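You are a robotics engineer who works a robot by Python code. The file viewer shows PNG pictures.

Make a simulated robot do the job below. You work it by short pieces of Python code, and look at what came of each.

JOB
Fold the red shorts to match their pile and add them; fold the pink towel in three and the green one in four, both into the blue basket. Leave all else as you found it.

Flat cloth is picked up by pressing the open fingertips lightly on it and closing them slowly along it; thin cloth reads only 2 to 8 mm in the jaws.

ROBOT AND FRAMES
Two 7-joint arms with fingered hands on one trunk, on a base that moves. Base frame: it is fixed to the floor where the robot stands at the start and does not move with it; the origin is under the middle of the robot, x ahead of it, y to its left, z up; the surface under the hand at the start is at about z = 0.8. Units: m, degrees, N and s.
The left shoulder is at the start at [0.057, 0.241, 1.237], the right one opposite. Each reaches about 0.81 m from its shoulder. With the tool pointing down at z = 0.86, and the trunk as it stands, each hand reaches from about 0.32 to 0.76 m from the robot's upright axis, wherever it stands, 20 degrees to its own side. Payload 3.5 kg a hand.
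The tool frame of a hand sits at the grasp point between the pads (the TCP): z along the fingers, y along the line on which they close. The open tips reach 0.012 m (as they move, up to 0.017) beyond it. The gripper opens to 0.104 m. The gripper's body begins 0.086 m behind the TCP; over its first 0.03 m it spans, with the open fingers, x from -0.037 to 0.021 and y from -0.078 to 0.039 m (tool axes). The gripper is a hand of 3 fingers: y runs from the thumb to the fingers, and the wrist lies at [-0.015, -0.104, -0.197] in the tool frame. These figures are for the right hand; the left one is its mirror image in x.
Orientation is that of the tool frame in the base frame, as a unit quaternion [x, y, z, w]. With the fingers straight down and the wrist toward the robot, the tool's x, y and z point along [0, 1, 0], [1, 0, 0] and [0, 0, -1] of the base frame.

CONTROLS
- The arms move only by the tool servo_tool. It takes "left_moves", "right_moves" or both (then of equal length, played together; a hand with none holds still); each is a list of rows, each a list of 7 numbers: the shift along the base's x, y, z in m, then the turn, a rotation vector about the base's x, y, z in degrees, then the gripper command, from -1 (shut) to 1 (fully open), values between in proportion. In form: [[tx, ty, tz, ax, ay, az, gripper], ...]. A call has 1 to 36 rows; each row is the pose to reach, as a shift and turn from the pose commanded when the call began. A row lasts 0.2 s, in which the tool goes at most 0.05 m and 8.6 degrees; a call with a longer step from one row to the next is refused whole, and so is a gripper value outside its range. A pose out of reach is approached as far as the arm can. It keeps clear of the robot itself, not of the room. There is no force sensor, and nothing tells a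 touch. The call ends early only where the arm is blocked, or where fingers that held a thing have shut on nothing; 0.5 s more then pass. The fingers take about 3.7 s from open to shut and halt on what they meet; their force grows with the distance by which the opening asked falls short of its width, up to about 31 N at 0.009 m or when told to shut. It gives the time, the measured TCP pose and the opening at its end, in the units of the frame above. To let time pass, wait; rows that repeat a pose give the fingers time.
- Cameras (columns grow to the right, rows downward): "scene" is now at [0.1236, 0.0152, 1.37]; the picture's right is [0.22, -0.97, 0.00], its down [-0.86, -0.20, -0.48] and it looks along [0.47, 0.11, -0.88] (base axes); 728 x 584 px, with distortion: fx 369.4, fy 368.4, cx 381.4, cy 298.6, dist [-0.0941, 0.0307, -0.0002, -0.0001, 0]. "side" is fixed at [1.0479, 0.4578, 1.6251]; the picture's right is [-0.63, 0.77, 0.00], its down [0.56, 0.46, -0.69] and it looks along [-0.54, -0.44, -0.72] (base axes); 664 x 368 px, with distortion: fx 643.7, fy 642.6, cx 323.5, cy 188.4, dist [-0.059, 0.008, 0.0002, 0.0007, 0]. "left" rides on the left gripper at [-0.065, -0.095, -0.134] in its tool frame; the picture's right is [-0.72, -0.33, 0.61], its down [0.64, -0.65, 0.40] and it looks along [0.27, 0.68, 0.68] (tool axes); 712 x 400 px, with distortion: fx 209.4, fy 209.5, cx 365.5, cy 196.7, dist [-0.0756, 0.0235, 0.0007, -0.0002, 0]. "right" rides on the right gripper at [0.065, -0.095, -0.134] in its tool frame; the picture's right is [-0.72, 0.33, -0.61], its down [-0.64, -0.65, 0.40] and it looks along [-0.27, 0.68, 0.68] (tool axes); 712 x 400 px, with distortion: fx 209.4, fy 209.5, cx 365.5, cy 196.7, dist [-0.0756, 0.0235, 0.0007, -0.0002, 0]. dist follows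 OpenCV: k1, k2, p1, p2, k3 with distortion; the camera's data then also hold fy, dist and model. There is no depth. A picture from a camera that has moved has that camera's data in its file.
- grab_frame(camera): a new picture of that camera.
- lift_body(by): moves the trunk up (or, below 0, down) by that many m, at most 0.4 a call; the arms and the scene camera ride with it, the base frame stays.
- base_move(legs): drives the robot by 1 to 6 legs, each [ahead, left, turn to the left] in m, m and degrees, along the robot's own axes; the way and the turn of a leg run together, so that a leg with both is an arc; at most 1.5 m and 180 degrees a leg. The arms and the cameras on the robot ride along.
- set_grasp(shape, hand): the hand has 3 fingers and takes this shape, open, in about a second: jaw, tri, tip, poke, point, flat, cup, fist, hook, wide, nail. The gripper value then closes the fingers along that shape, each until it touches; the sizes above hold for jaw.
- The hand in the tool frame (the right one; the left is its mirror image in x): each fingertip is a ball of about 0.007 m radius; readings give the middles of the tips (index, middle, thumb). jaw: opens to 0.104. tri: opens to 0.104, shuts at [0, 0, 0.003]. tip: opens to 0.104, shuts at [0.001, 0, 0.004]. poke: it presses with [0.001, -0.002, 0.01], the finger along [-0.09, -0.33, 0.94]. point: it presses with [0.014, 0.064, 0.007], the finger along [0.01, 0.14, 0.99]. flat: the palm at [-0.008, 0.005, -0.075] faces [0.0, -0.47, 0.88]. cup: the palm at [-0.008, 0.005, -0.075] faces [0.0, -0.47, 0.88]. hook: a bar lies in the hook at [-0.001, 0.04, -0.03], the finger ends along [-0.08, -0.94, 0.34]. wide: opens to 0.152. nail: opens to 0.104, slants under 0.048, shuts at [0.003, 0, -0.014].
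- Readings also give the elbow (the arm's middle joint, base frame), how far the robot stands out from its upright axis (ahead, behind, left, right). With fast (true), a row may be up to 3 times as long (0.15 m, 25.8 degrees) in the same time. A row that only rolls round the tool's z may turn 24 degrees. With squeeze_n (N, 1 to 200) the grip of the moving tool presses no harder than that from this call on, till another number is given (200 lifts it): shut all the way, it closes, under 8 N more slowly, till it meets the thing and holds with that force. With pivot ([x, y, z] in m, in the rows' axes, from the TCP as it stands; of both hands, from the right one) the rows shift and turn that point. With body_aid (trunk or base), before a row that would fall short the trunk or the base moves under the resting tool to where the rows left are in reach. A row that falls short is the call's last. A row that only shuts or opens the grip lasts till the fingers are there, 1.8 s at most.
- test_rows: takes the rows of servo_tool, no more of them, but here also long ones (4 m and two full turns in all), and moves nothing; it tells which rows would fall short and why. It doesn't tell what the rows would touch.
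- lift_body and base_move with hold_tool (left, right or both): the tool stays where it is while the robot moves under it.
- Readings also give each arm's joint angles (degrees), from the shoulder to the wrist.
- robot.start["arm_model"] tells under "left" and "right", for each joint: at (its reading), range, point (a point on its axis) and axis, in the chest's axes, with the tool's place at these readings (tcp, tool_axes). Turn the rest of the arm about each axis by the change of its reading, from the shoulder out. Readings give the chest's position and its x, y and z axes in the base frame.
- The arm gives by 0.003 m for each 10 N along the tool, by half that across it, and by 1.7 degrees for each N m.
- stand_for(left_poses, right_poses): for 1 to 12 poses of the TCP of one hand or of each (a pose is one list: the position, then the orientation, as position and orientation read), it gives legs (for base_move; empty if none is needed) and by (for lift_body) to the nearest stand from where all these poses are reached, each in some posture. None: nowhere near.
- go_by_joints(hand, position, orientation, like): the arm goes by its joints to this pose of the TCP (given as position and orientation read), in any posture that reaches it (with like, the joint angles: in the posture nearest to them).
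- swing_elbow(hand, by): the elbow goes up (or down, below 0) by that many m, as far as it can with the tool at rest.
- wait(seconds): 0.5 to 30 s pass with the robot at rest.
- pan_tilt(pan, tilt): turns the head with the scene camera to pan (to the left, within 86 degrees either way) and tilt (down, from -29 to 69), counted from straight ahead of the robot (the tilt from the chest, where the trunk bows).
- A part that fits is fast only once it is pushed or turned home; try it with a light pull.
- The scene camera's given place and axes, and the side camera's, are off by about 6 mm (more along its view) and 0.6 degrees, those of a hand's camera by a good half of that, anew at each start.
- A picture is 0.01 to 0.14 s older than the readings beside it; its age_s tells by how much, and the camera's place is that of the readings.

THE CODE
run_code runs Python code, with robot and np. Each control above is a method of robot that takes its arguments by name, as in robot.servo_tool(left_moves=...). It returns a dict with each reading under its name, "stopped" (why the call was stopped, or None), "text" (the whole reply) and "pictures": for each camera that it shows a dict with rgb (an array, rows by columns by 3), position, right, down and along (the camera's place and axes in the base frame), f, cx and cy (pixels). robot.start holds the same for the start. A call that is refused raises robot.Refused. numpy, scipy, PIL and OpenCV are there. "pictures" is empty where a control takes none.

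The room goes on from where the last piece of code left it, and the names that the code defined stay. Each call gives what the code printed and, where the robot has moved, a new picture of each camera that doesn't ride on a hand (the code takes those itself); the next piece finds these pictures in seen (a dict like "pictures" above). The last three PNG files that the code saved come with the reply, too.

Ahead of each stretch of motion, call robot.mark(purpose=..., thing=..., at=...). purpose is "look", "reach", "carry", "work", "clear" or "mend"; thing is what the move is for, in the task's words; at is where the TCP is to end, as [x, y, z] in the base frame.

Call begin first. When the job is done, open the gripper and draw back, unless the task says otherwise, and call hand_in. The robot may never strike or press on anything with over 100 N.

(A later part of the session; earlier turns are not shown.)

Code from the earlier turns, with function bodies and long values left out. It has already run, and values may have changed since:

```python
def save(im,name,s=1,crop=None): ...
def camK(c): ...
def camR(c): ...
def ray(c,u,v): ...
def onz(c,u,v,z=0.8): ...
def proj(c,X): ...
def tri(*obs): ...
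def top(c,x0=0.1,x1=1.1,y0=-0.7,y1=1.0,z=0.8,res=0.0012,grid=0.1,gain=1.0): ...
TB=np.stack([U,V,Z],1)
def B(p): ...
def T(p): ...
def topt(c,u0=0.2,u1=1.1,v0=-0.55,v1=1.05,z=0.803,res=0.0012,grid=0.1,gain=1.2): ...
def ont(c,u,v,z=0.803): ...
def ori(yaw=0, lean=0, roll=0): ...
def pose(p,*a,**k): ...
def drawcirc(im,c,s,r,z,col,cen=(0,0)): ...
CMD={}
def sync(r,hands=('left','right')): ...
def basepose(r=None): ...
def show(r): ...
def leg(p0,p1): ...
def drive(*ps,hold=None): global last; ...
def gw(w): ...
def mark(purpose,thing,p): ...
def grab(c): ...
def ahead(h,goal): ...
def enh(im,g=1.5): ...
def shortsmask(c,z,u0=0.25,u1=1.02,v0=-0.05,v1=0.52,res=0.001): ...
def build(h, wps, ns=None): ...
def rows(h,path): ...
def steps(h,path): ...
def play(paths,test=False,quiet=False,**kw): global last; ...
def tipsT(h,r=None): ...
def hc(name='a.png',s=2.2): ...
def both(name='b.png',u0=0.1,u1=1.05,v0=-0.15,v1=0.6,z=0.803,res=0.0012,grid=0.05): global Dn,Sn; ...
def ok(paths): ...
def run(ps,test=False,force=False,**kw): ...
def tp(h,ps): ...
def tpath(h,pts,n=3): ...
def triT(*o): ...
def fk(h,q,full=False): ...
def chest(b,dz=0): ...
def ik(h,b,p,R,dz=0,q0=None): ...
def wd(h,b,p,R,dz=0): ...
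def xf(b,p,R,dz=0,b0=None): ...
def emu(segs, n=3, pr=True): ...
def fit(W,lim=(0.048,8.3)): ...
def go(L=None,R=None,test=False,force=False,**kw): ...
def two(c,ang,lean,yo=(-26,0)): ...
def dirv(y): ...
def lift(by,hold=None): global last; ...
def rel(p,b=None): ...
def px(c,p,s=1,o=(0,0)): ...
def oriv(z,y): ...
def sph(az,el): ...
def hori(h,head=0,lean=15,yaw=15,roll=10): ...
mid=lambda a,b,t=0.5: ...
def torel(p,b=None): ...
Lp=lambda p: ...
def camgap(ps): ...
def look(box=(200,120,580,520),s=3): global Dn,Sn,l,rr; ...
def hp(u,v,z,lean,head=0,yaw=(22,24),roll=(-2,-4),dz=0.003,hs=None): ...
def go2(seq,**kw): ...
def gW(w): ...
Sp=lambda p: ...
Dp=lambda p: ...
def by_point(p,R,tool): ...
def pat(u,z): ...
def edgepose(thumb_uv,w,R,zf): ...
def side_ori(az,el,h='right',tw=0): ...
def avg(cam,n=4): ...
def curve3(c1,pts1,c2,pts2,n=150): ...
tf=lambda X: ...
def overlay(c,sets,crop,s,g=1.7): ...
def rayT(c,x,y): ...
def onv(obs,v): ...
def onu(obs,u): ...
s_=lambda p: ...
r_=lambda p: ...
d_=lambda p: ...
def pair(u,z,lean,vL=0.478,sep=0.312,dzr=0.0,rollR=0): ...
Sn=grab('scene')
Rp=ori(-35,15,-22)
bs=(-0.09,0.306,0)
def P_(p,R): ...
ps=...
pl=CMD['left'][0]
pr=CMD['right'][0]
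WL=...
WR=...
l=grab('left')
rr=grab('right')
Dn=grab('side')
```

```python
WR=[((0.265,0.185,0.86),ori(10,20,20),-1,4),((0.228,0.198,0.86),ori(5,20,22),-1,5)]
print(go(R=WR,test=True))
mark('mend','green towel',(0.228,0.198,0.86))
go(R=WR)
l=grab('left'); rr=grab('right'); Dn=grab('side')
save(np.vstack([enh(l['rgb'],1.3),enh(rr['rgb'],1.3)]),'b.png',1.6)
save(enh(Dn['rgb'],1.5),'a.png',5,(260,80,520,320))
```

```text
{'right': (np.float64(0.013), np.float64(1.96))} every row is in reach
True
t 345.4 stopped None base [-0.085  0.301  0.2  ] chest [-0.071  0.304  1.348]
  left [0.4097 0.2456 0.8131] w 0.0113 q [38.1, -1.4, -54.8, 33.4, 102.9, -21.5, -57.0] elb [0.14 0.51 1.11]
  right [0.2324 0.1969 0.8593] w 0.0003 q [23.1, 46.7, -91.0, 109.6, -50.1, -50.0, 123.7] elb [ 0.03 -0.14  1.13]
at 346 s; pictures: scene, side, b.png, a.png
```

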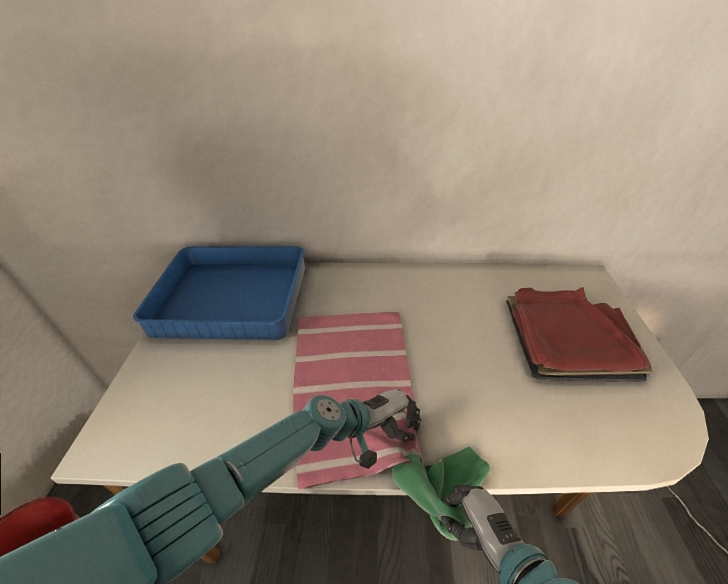

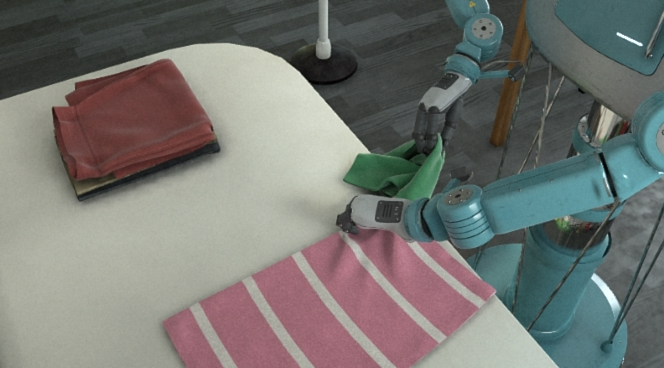

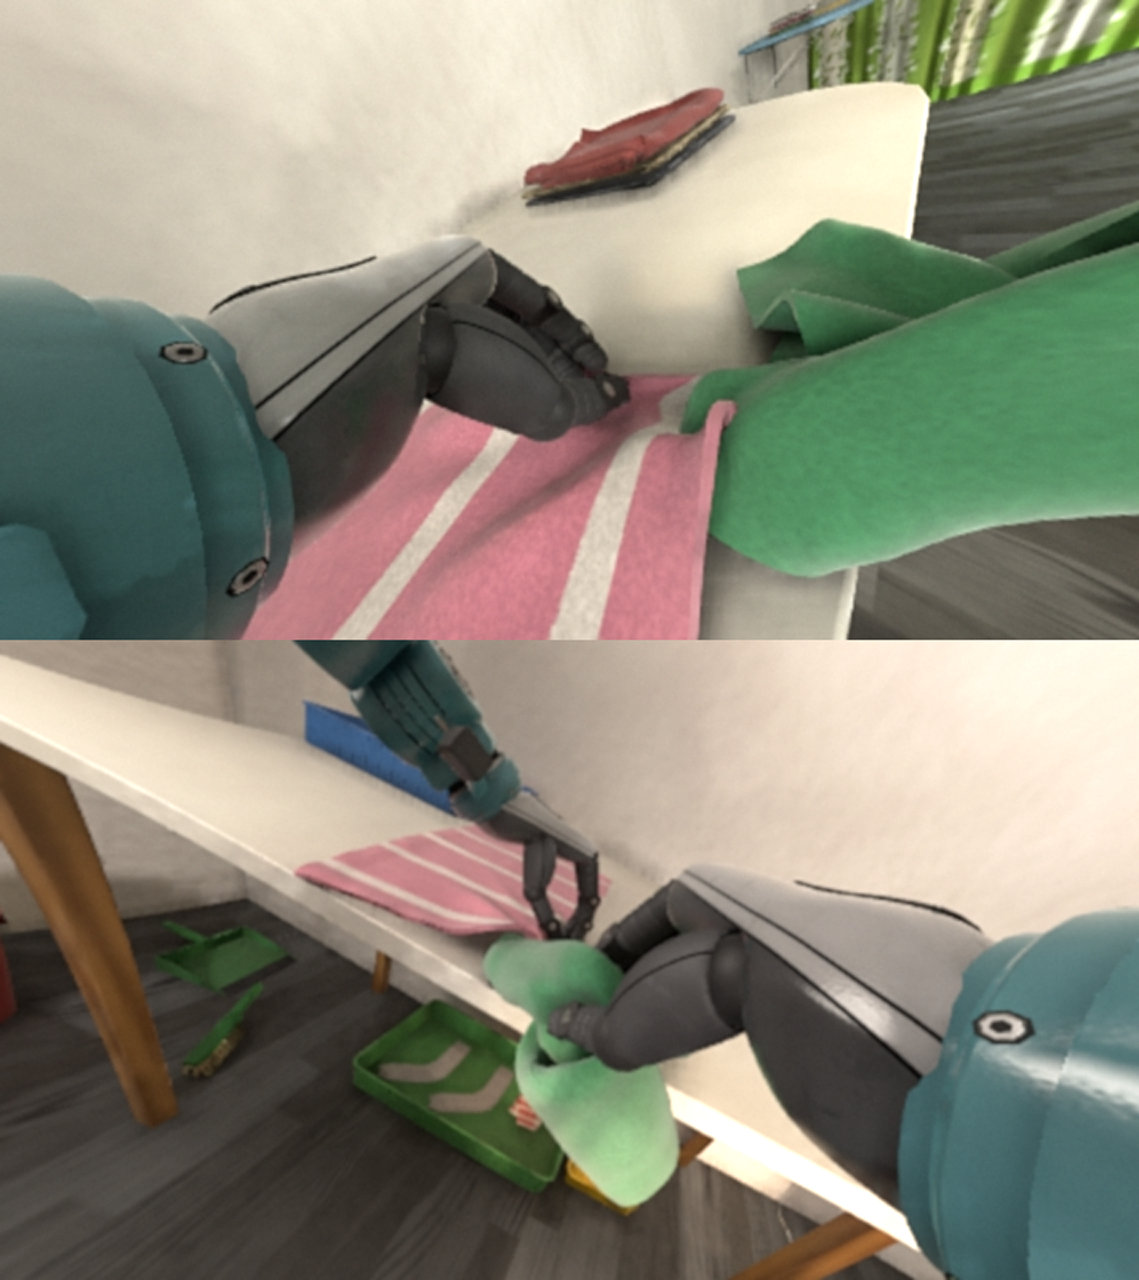

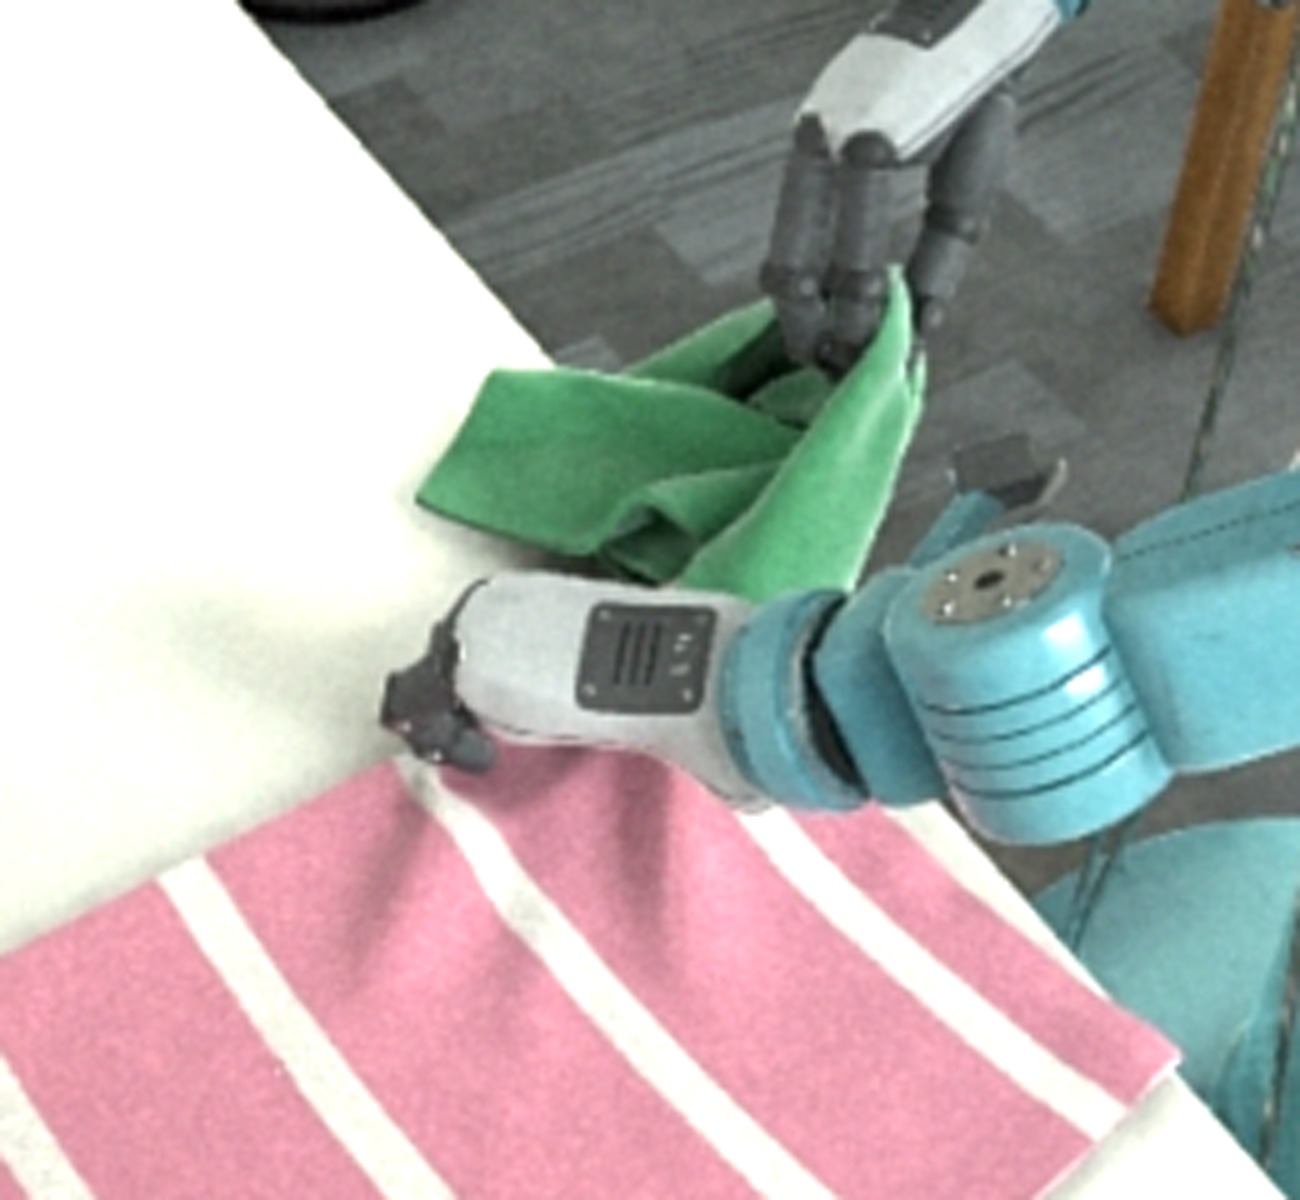

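```python
save(enh(l['rgb'],1.5),'a.png',10,(370,200,520,340))
```

```text
at 346 s; pictures: a.png
```

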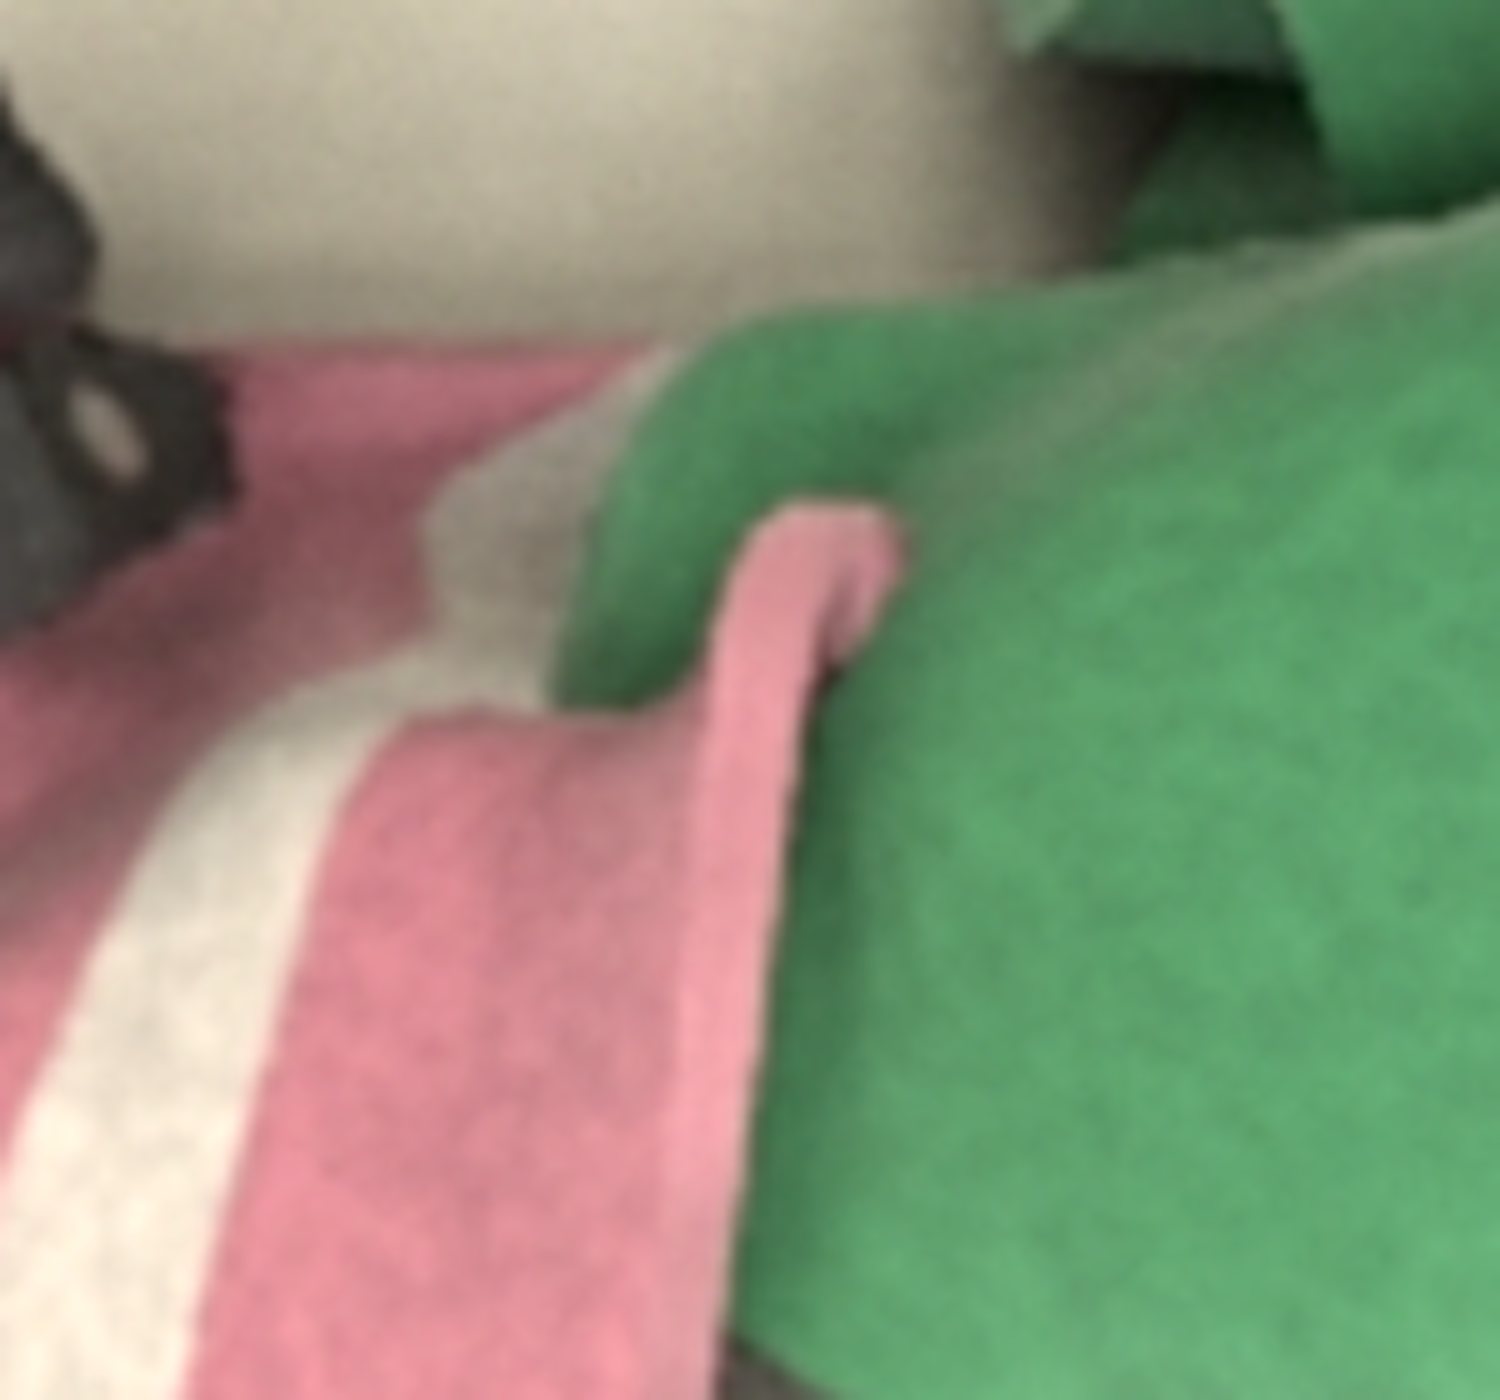

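```python
mark('mend','green towel',(0.203,0.19,0.863))
go(L=[((0.414,0.252,0.8045),None,None,1),(None,None,None,2)],R=[(None,None,-1,1),((0.203,0.19,0.863),None,-1,2)])
l=grab('left')
save(enh(l['rgb'],1.4),'b.png',3,(300,130,712,400))
print(tipsT('left'))
```

```text
t 346.7 stopped None base [-0.085  0.301  0.2  ] chest [-0.071  0.304  1.348]
  left [0.4106 0.2434 0.8123] w 0.0113 q [38.8, -3.4, -51.9, 29.2, 105.0, -23.6, -61.9] elb [0.14 0.5  1.12]
  right [0.2128 0.1894 0.8622] w 0.0001 q [20.3, 48.8, -91.0, 111.9, -53.3, -51.5, 124.6] elb [ 0.02 -0.14  1.14]
[[0.41644441 0.23060585 0.81327627]
 [0.42124859 0.2476469  0.80940166]
 [0.39139739 0.24154613 0.81045367]]
at 347 s; pictures: scene, side, b.png
```

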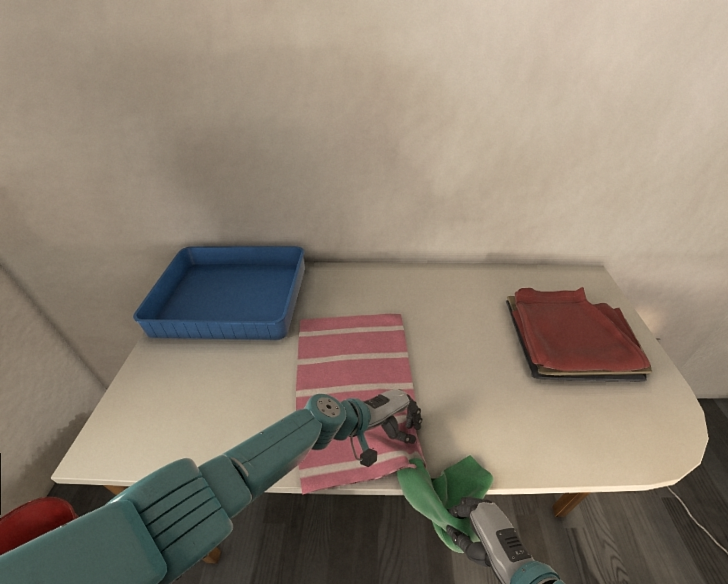

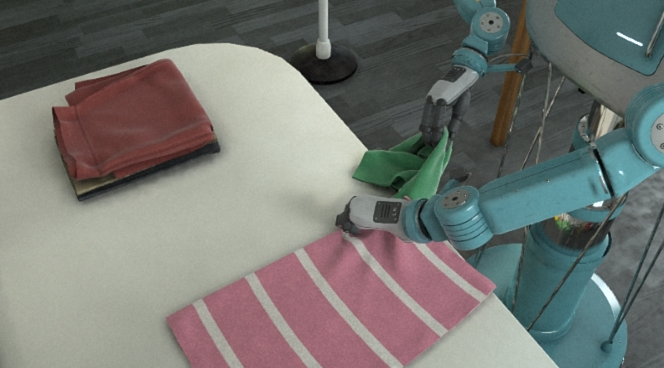

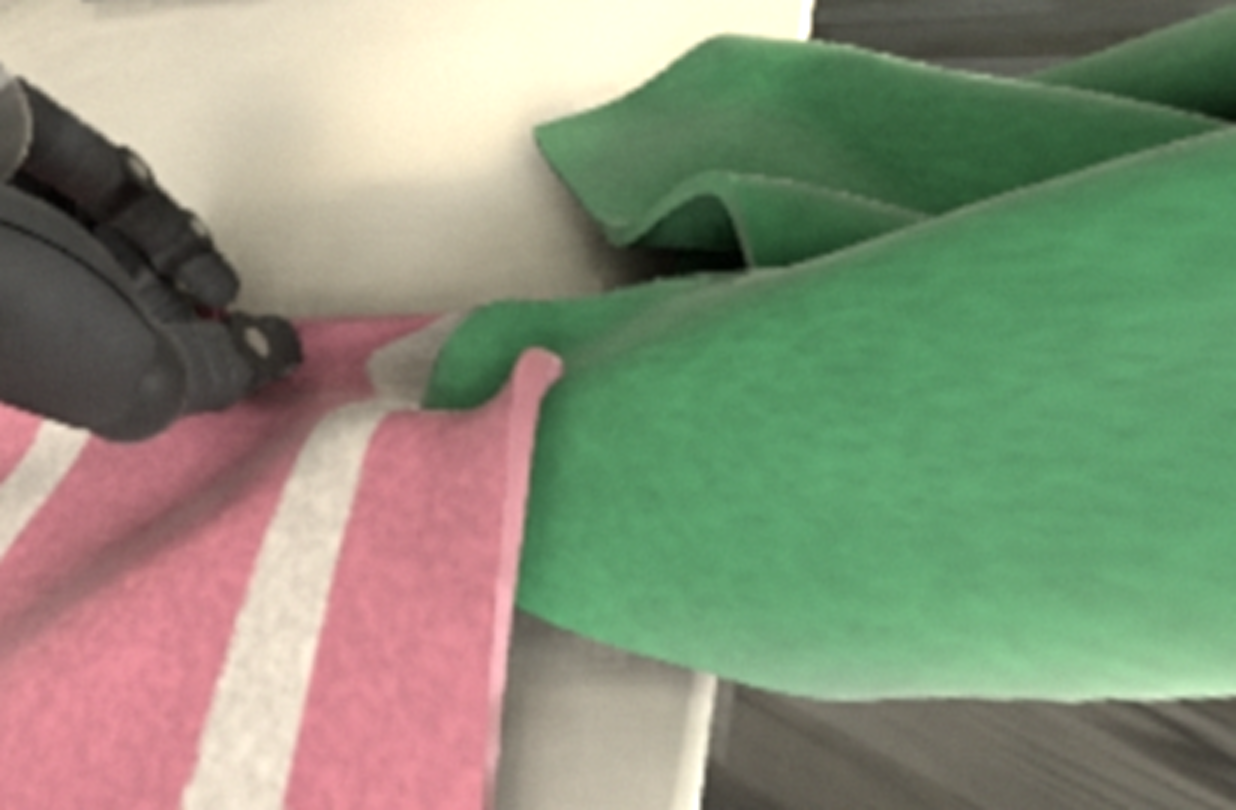

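```python
WL=[(None,None,None,2),((0.412,0.255,0.835),None,gw(0.02),2),((0.40,0.34,0.93),ori(-25,15,-12),gw(0.05),5)]
WR=[((0.245,0.185,0.865),None,-1,2),((0.27,0.178,0.885),ori(8,20,18),-1,2),((0.325,0.165,0.905),ori(14,20,10),-1,5)]
print(go(WL,WR,test=True))
mark('mend','green towel',(0.325,0.165,0.905))
go(WL,WR)
l=grab('left'); rr=grab('right'); Dn=grab('side'); Sn=grab('scene')
save(np.vstack([enh(l['rgb'],1.3),enh(rr['rgb'],1.3)]),'b.png',1.6)
save(enh(Dn['rgb'],1.5),'a.png',5,(260,80,520,320))
save(enh(Sn['rgb'],1.5),'c.png',5,(280,340,540,560))
```

```text
{'left': (np.float64(0.034), np.float64(3.17)), 'right': (np.float64(0.0235), np.float64(2.05))} every row is in reach
True
t 349.4 stopped None base [-0.085  0.301  0.2  ] chest [-0.07   0.303  1.348]
  left [0.3998 0.3403 0.9307] w 0.048 q [28.6, 25.1, -52.5, 94.5, 21.3, -39.7, 32.4] elb [0.09 0.65 1.1 ]
  right [0.3242 0.1647 0.9052] w 0.0 q [40.6, 50.7, -91.3, 111.5, -26.2, -43.7, 102.5] elb [ 0.08 -0.15  1.18]
at 350 s; pictures: scene, side, b.png, a.png, c.png
```

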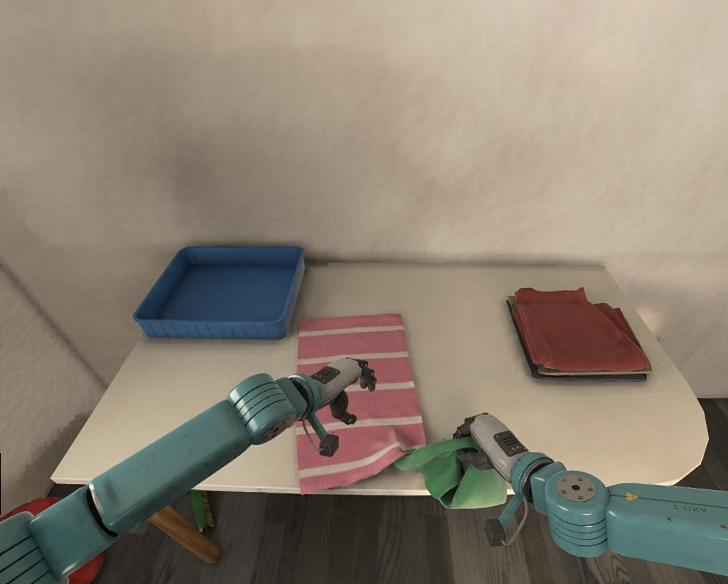

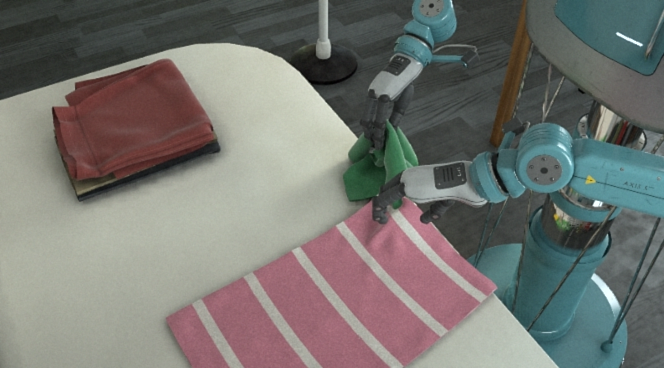

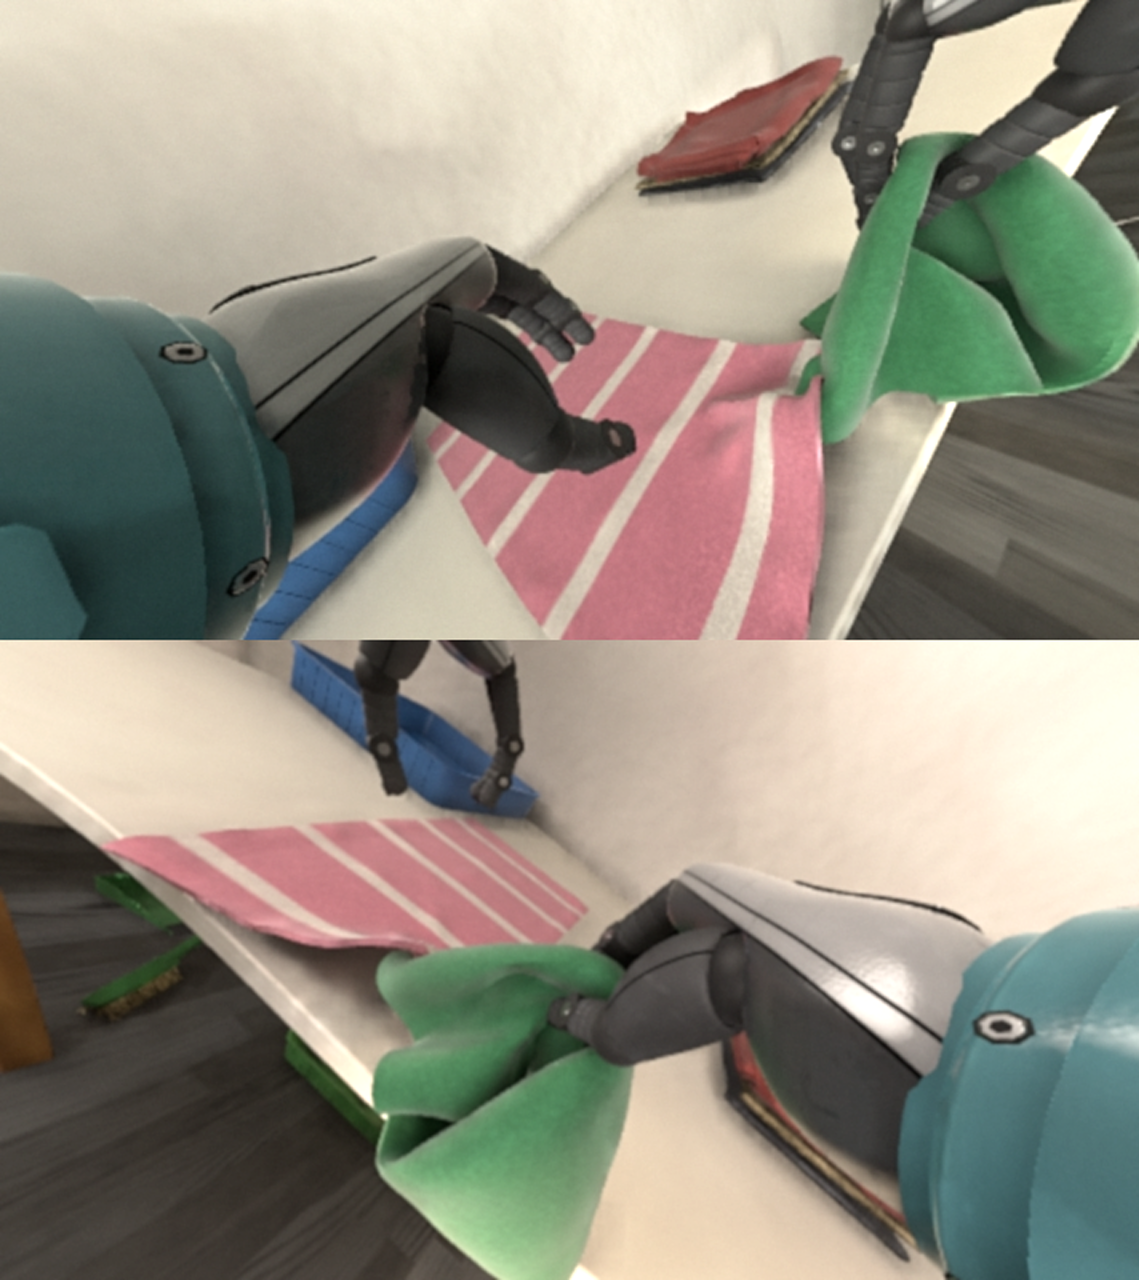

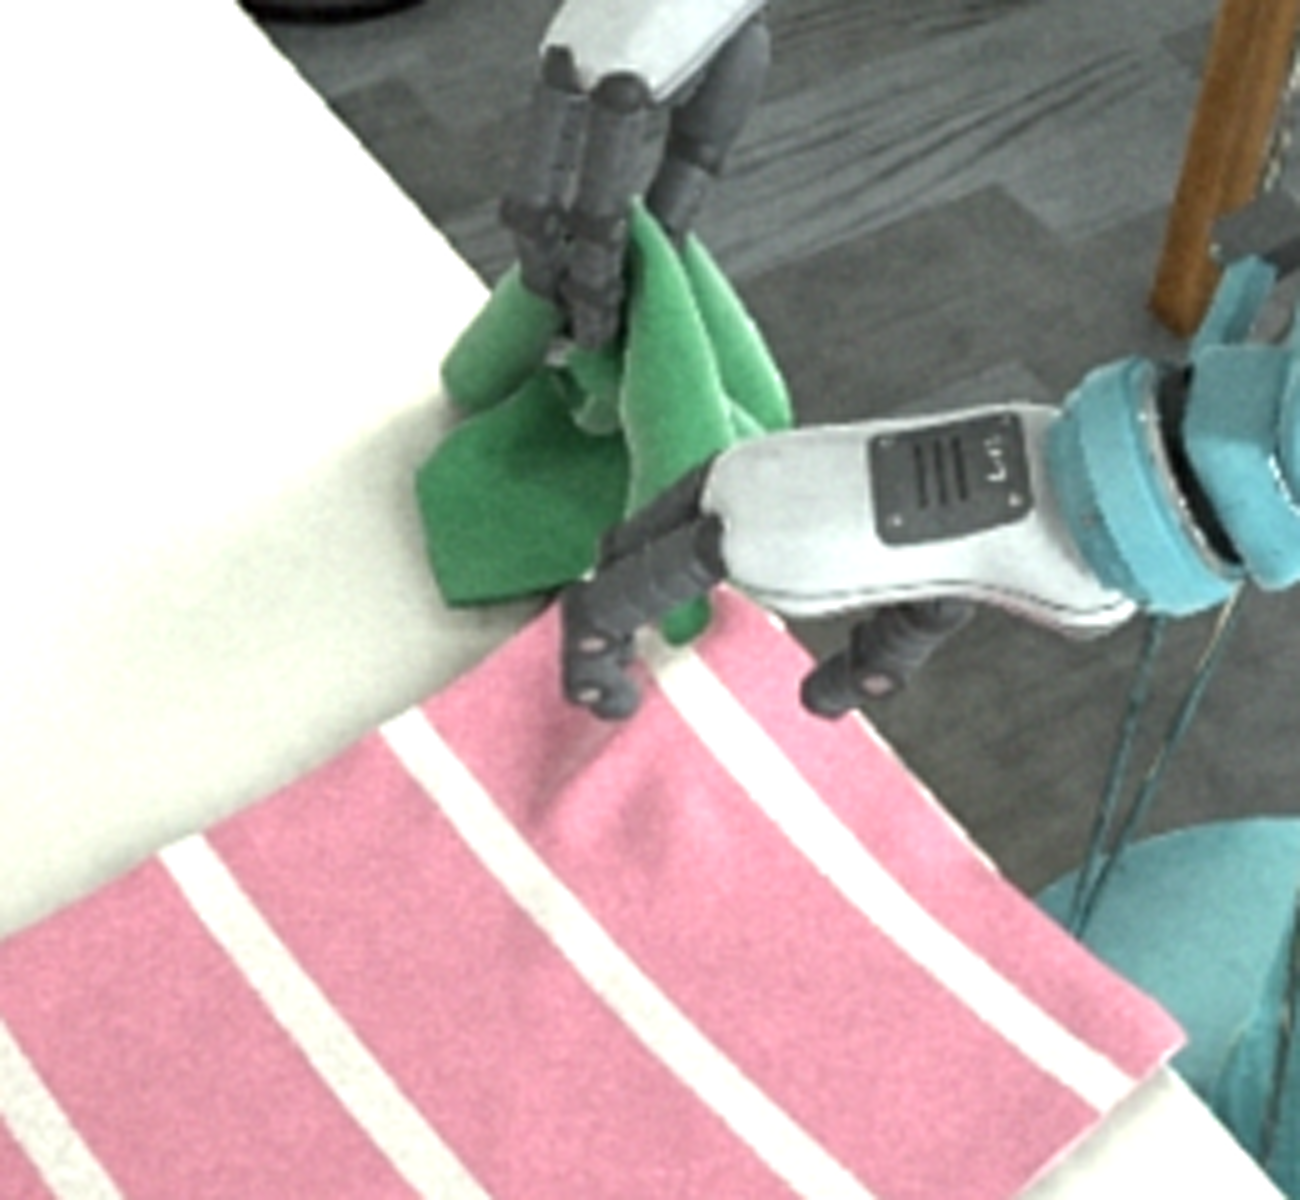

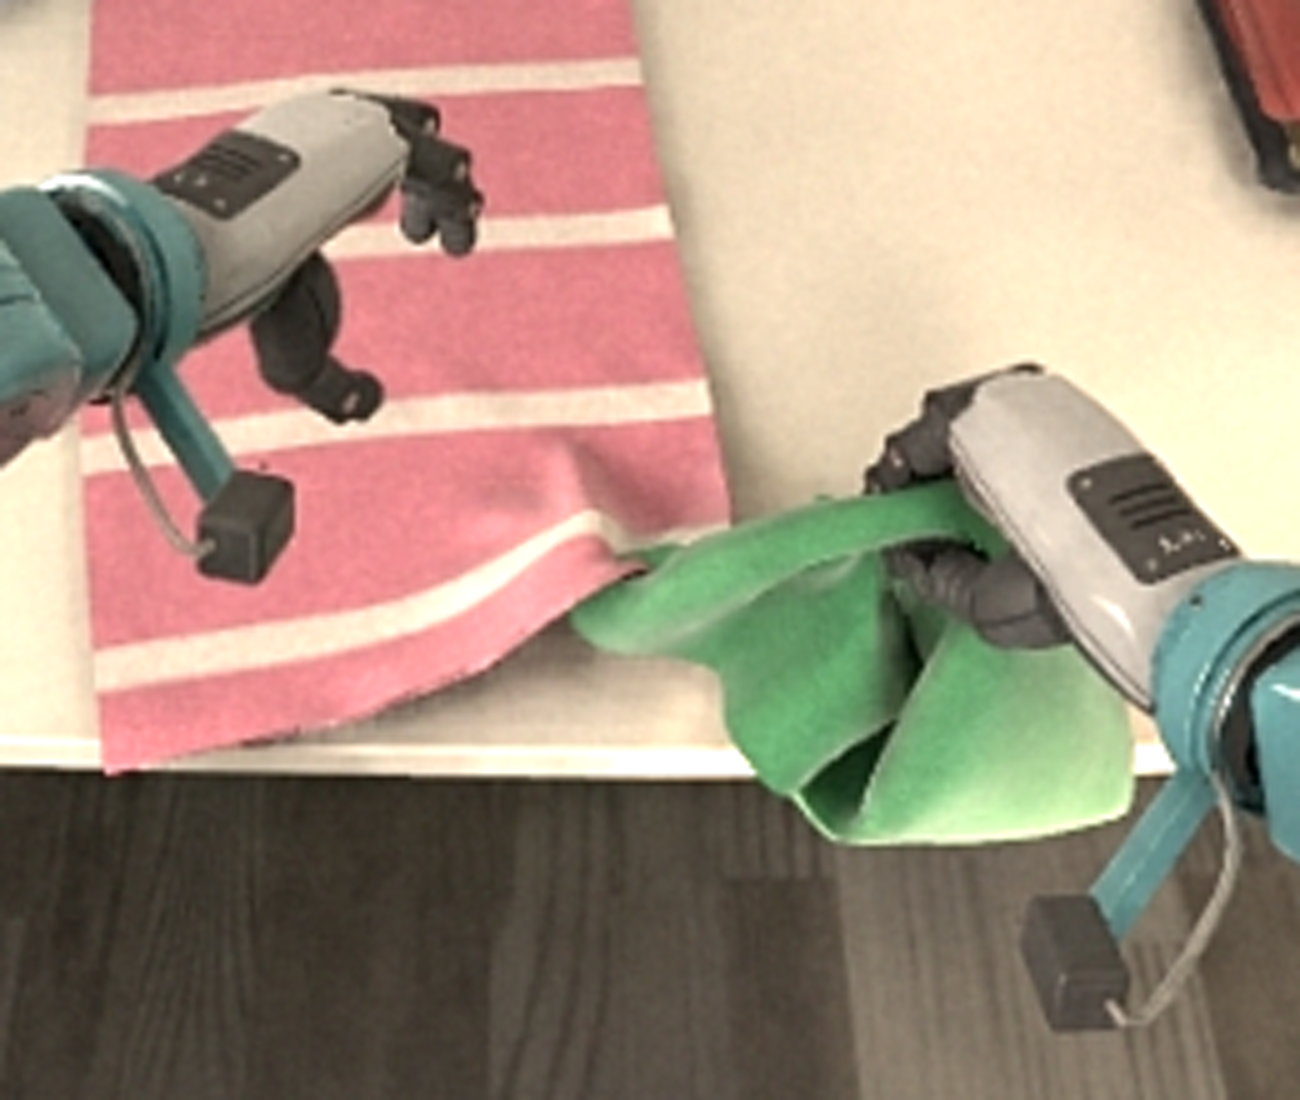

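```python
WL=[((0.42,0.42,0.96),ori(-30,25,-20),gw(0.05),6)]
WR=[((0.39,0.185,1.06),ori(14,35,10),-1,6)]
print(go(WL,WR,test=True))
mark('reach','green towel',(0.39,0.185,1.06))
go(WL,WR)
def look3(sbox=(280,260,540,520),dbox=(200,20,500,320),s=4):
    global l,rr,Dn,Sn
    l=grab('left'); rr=grab('right'); Dn=grab('side'); Sn=grab('scene')
    save(np.vstack([enh(l['rgb'],1.3),enh(rr['rgb'],1.3)]),'b.png',1.6)
    save(enh(Dn['rgb'],1.5),'a.png',s,dbox)
    save(enh(Sn['rgb'],1.5),'c.png',s,sbox)
look3()
```

```text
{'left': (np.float64(0.0146), np.float64(2.45)), 'right': (np.float64(0.0282), np.float64(2.5))} every row is in reach
True
t 352.1 stopped None base [-0.085  0.301  0.2  ] chest [-0.07   0.304  1.349]
  left [0.4192 0.4193 0.9603] w 0.0482 q [51.3, 46.2, -83.2, 89.3, 73.7, -2.5, 6.7] elb [0.12 0.74 1.2 ]
  right [0.3899 0.1849 1.0601] w 0.0 q [52.7, 53.5, -86.0, 123.7, -21.2, -49.5, 96.8] elb [ 0.11 -0.16  1.22]
at 354 s; pictures: scene, side, b.png, a.png, c.png
```

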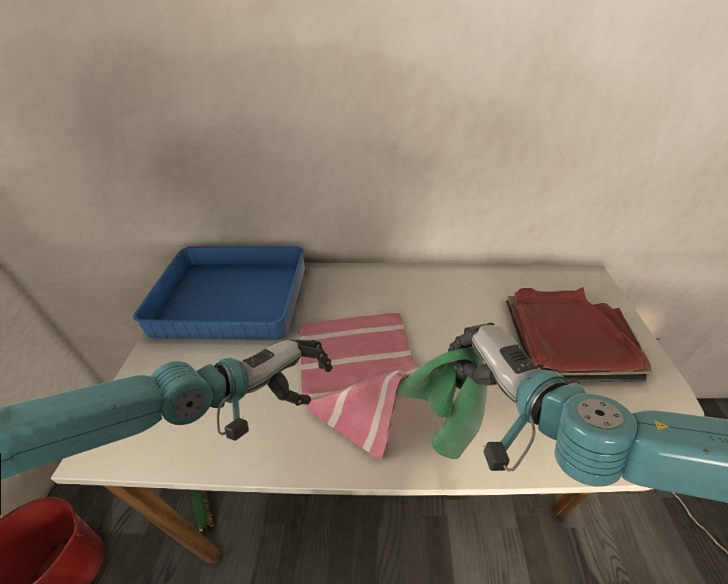

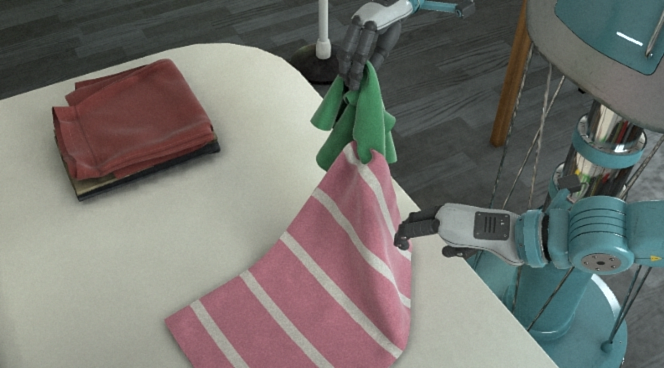

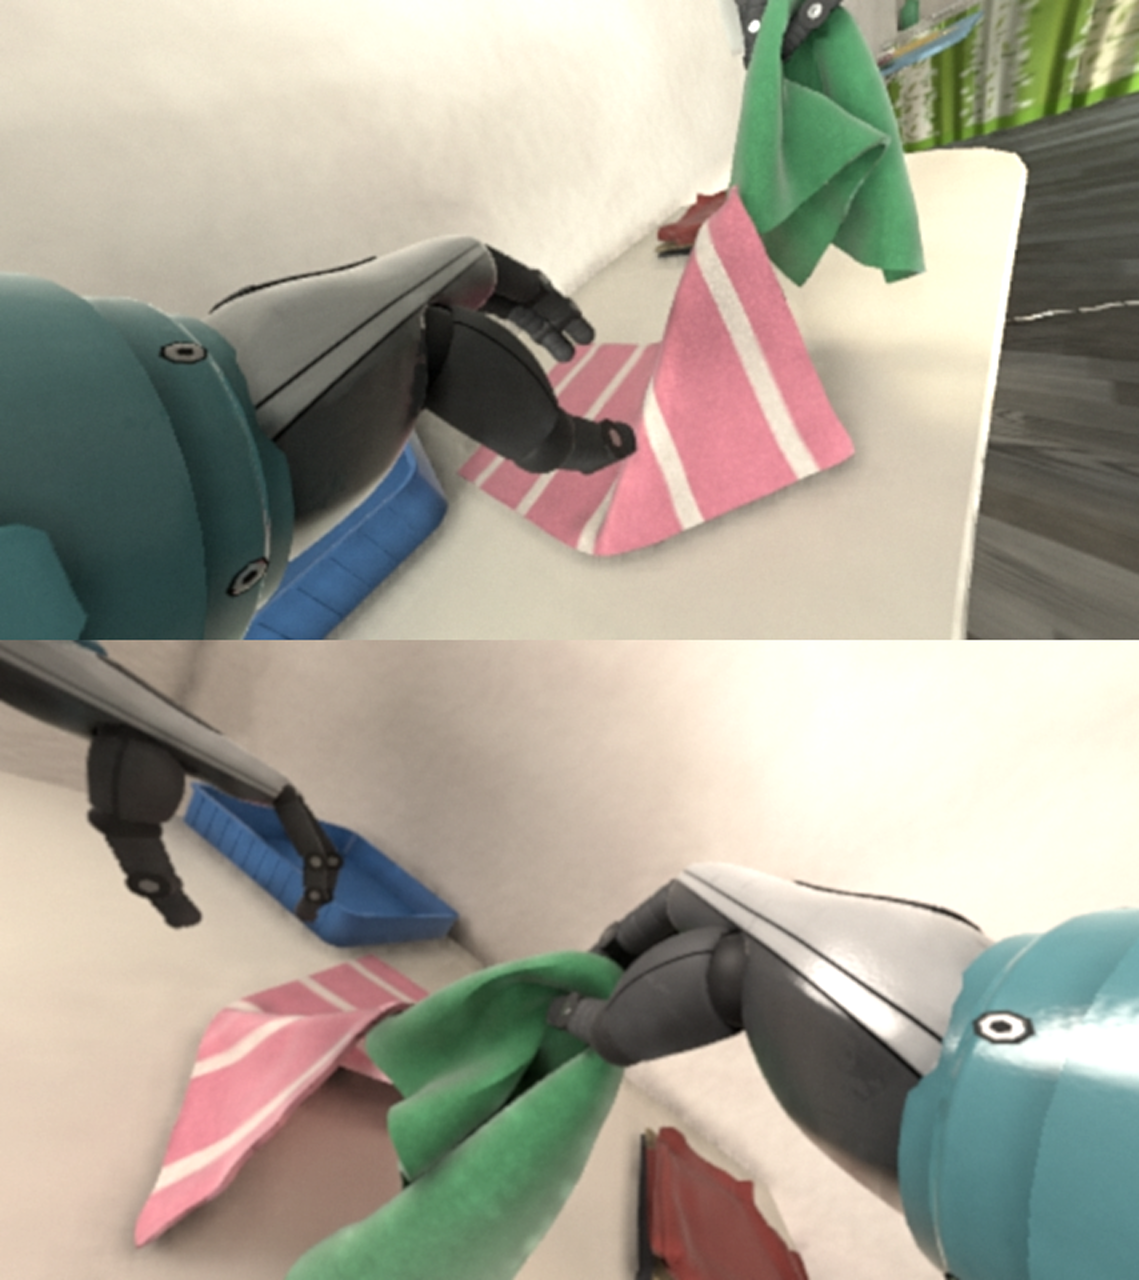

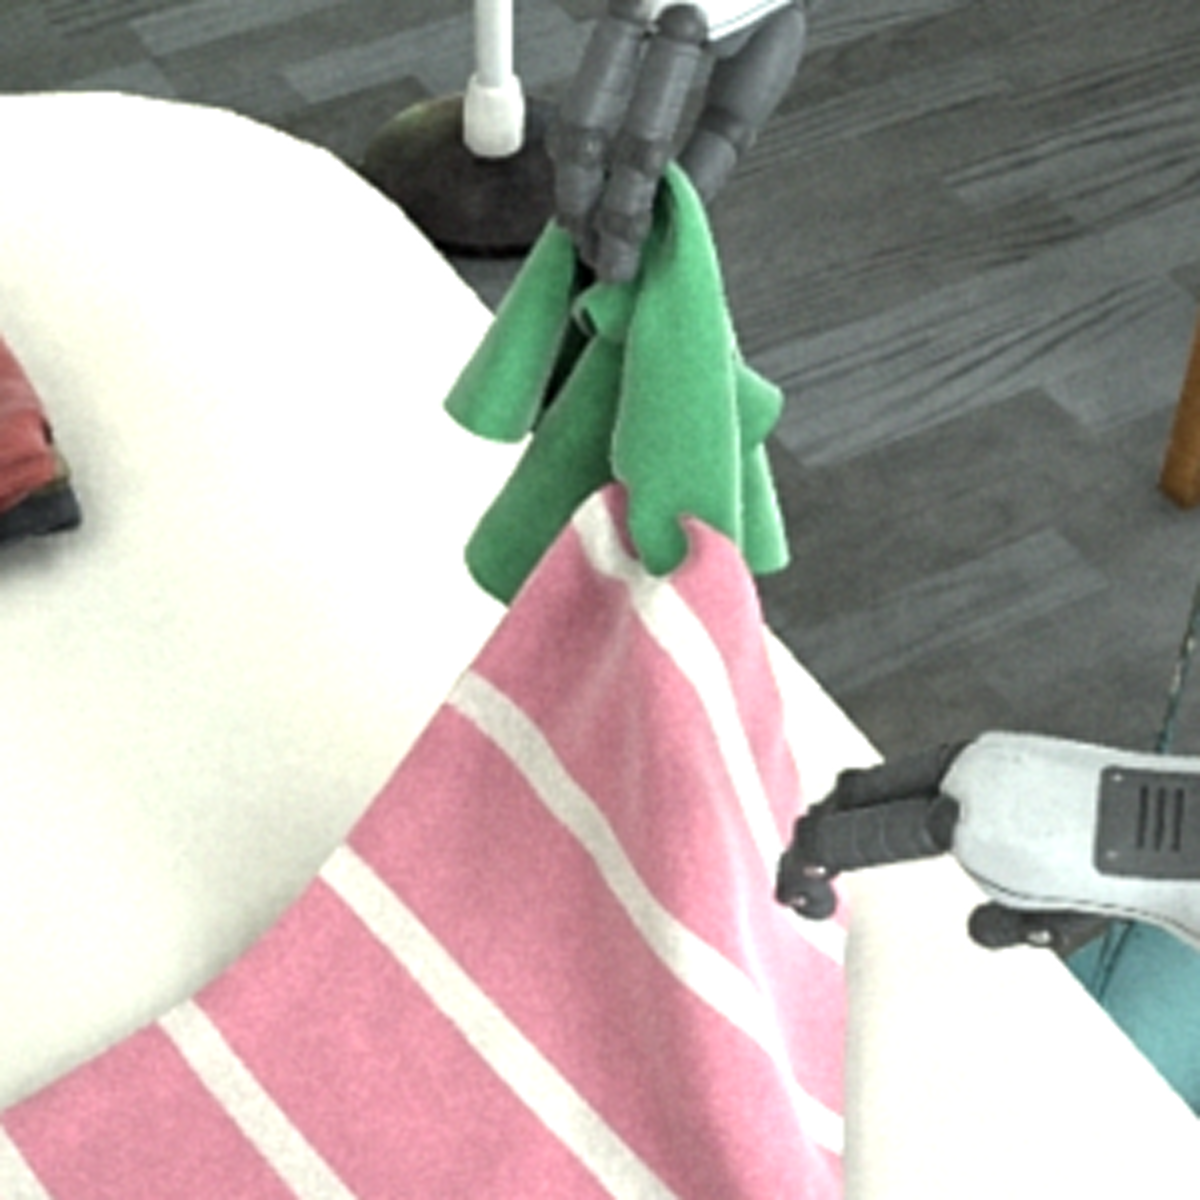

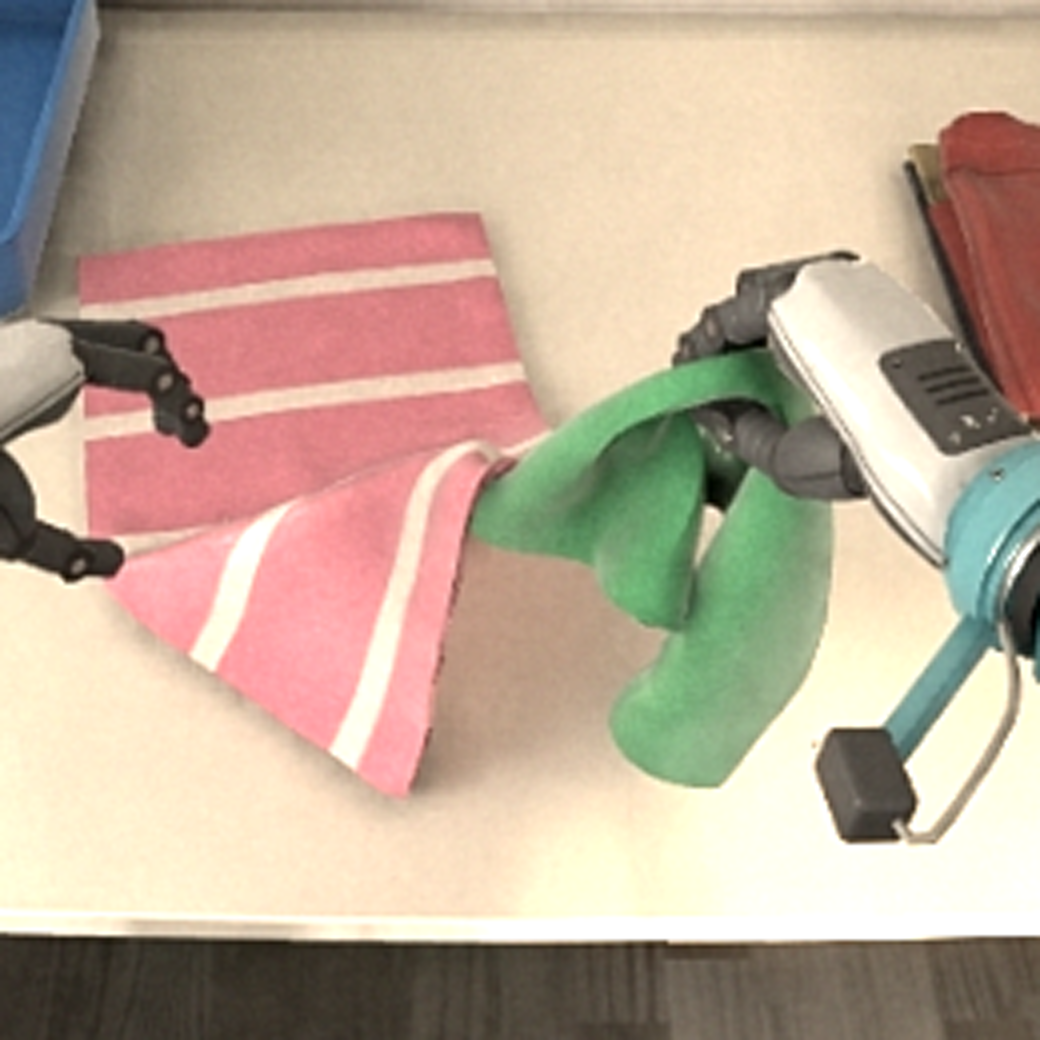

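```python
save(enh(l['rgb'],1.5),'a.png',6.5,(420,0,610,200))
save(enh(Sn['rgb'],1.6),'b.png',9,(385,335,505,470))
```

```text
at 354 s; pictures: a.png, b.png
```

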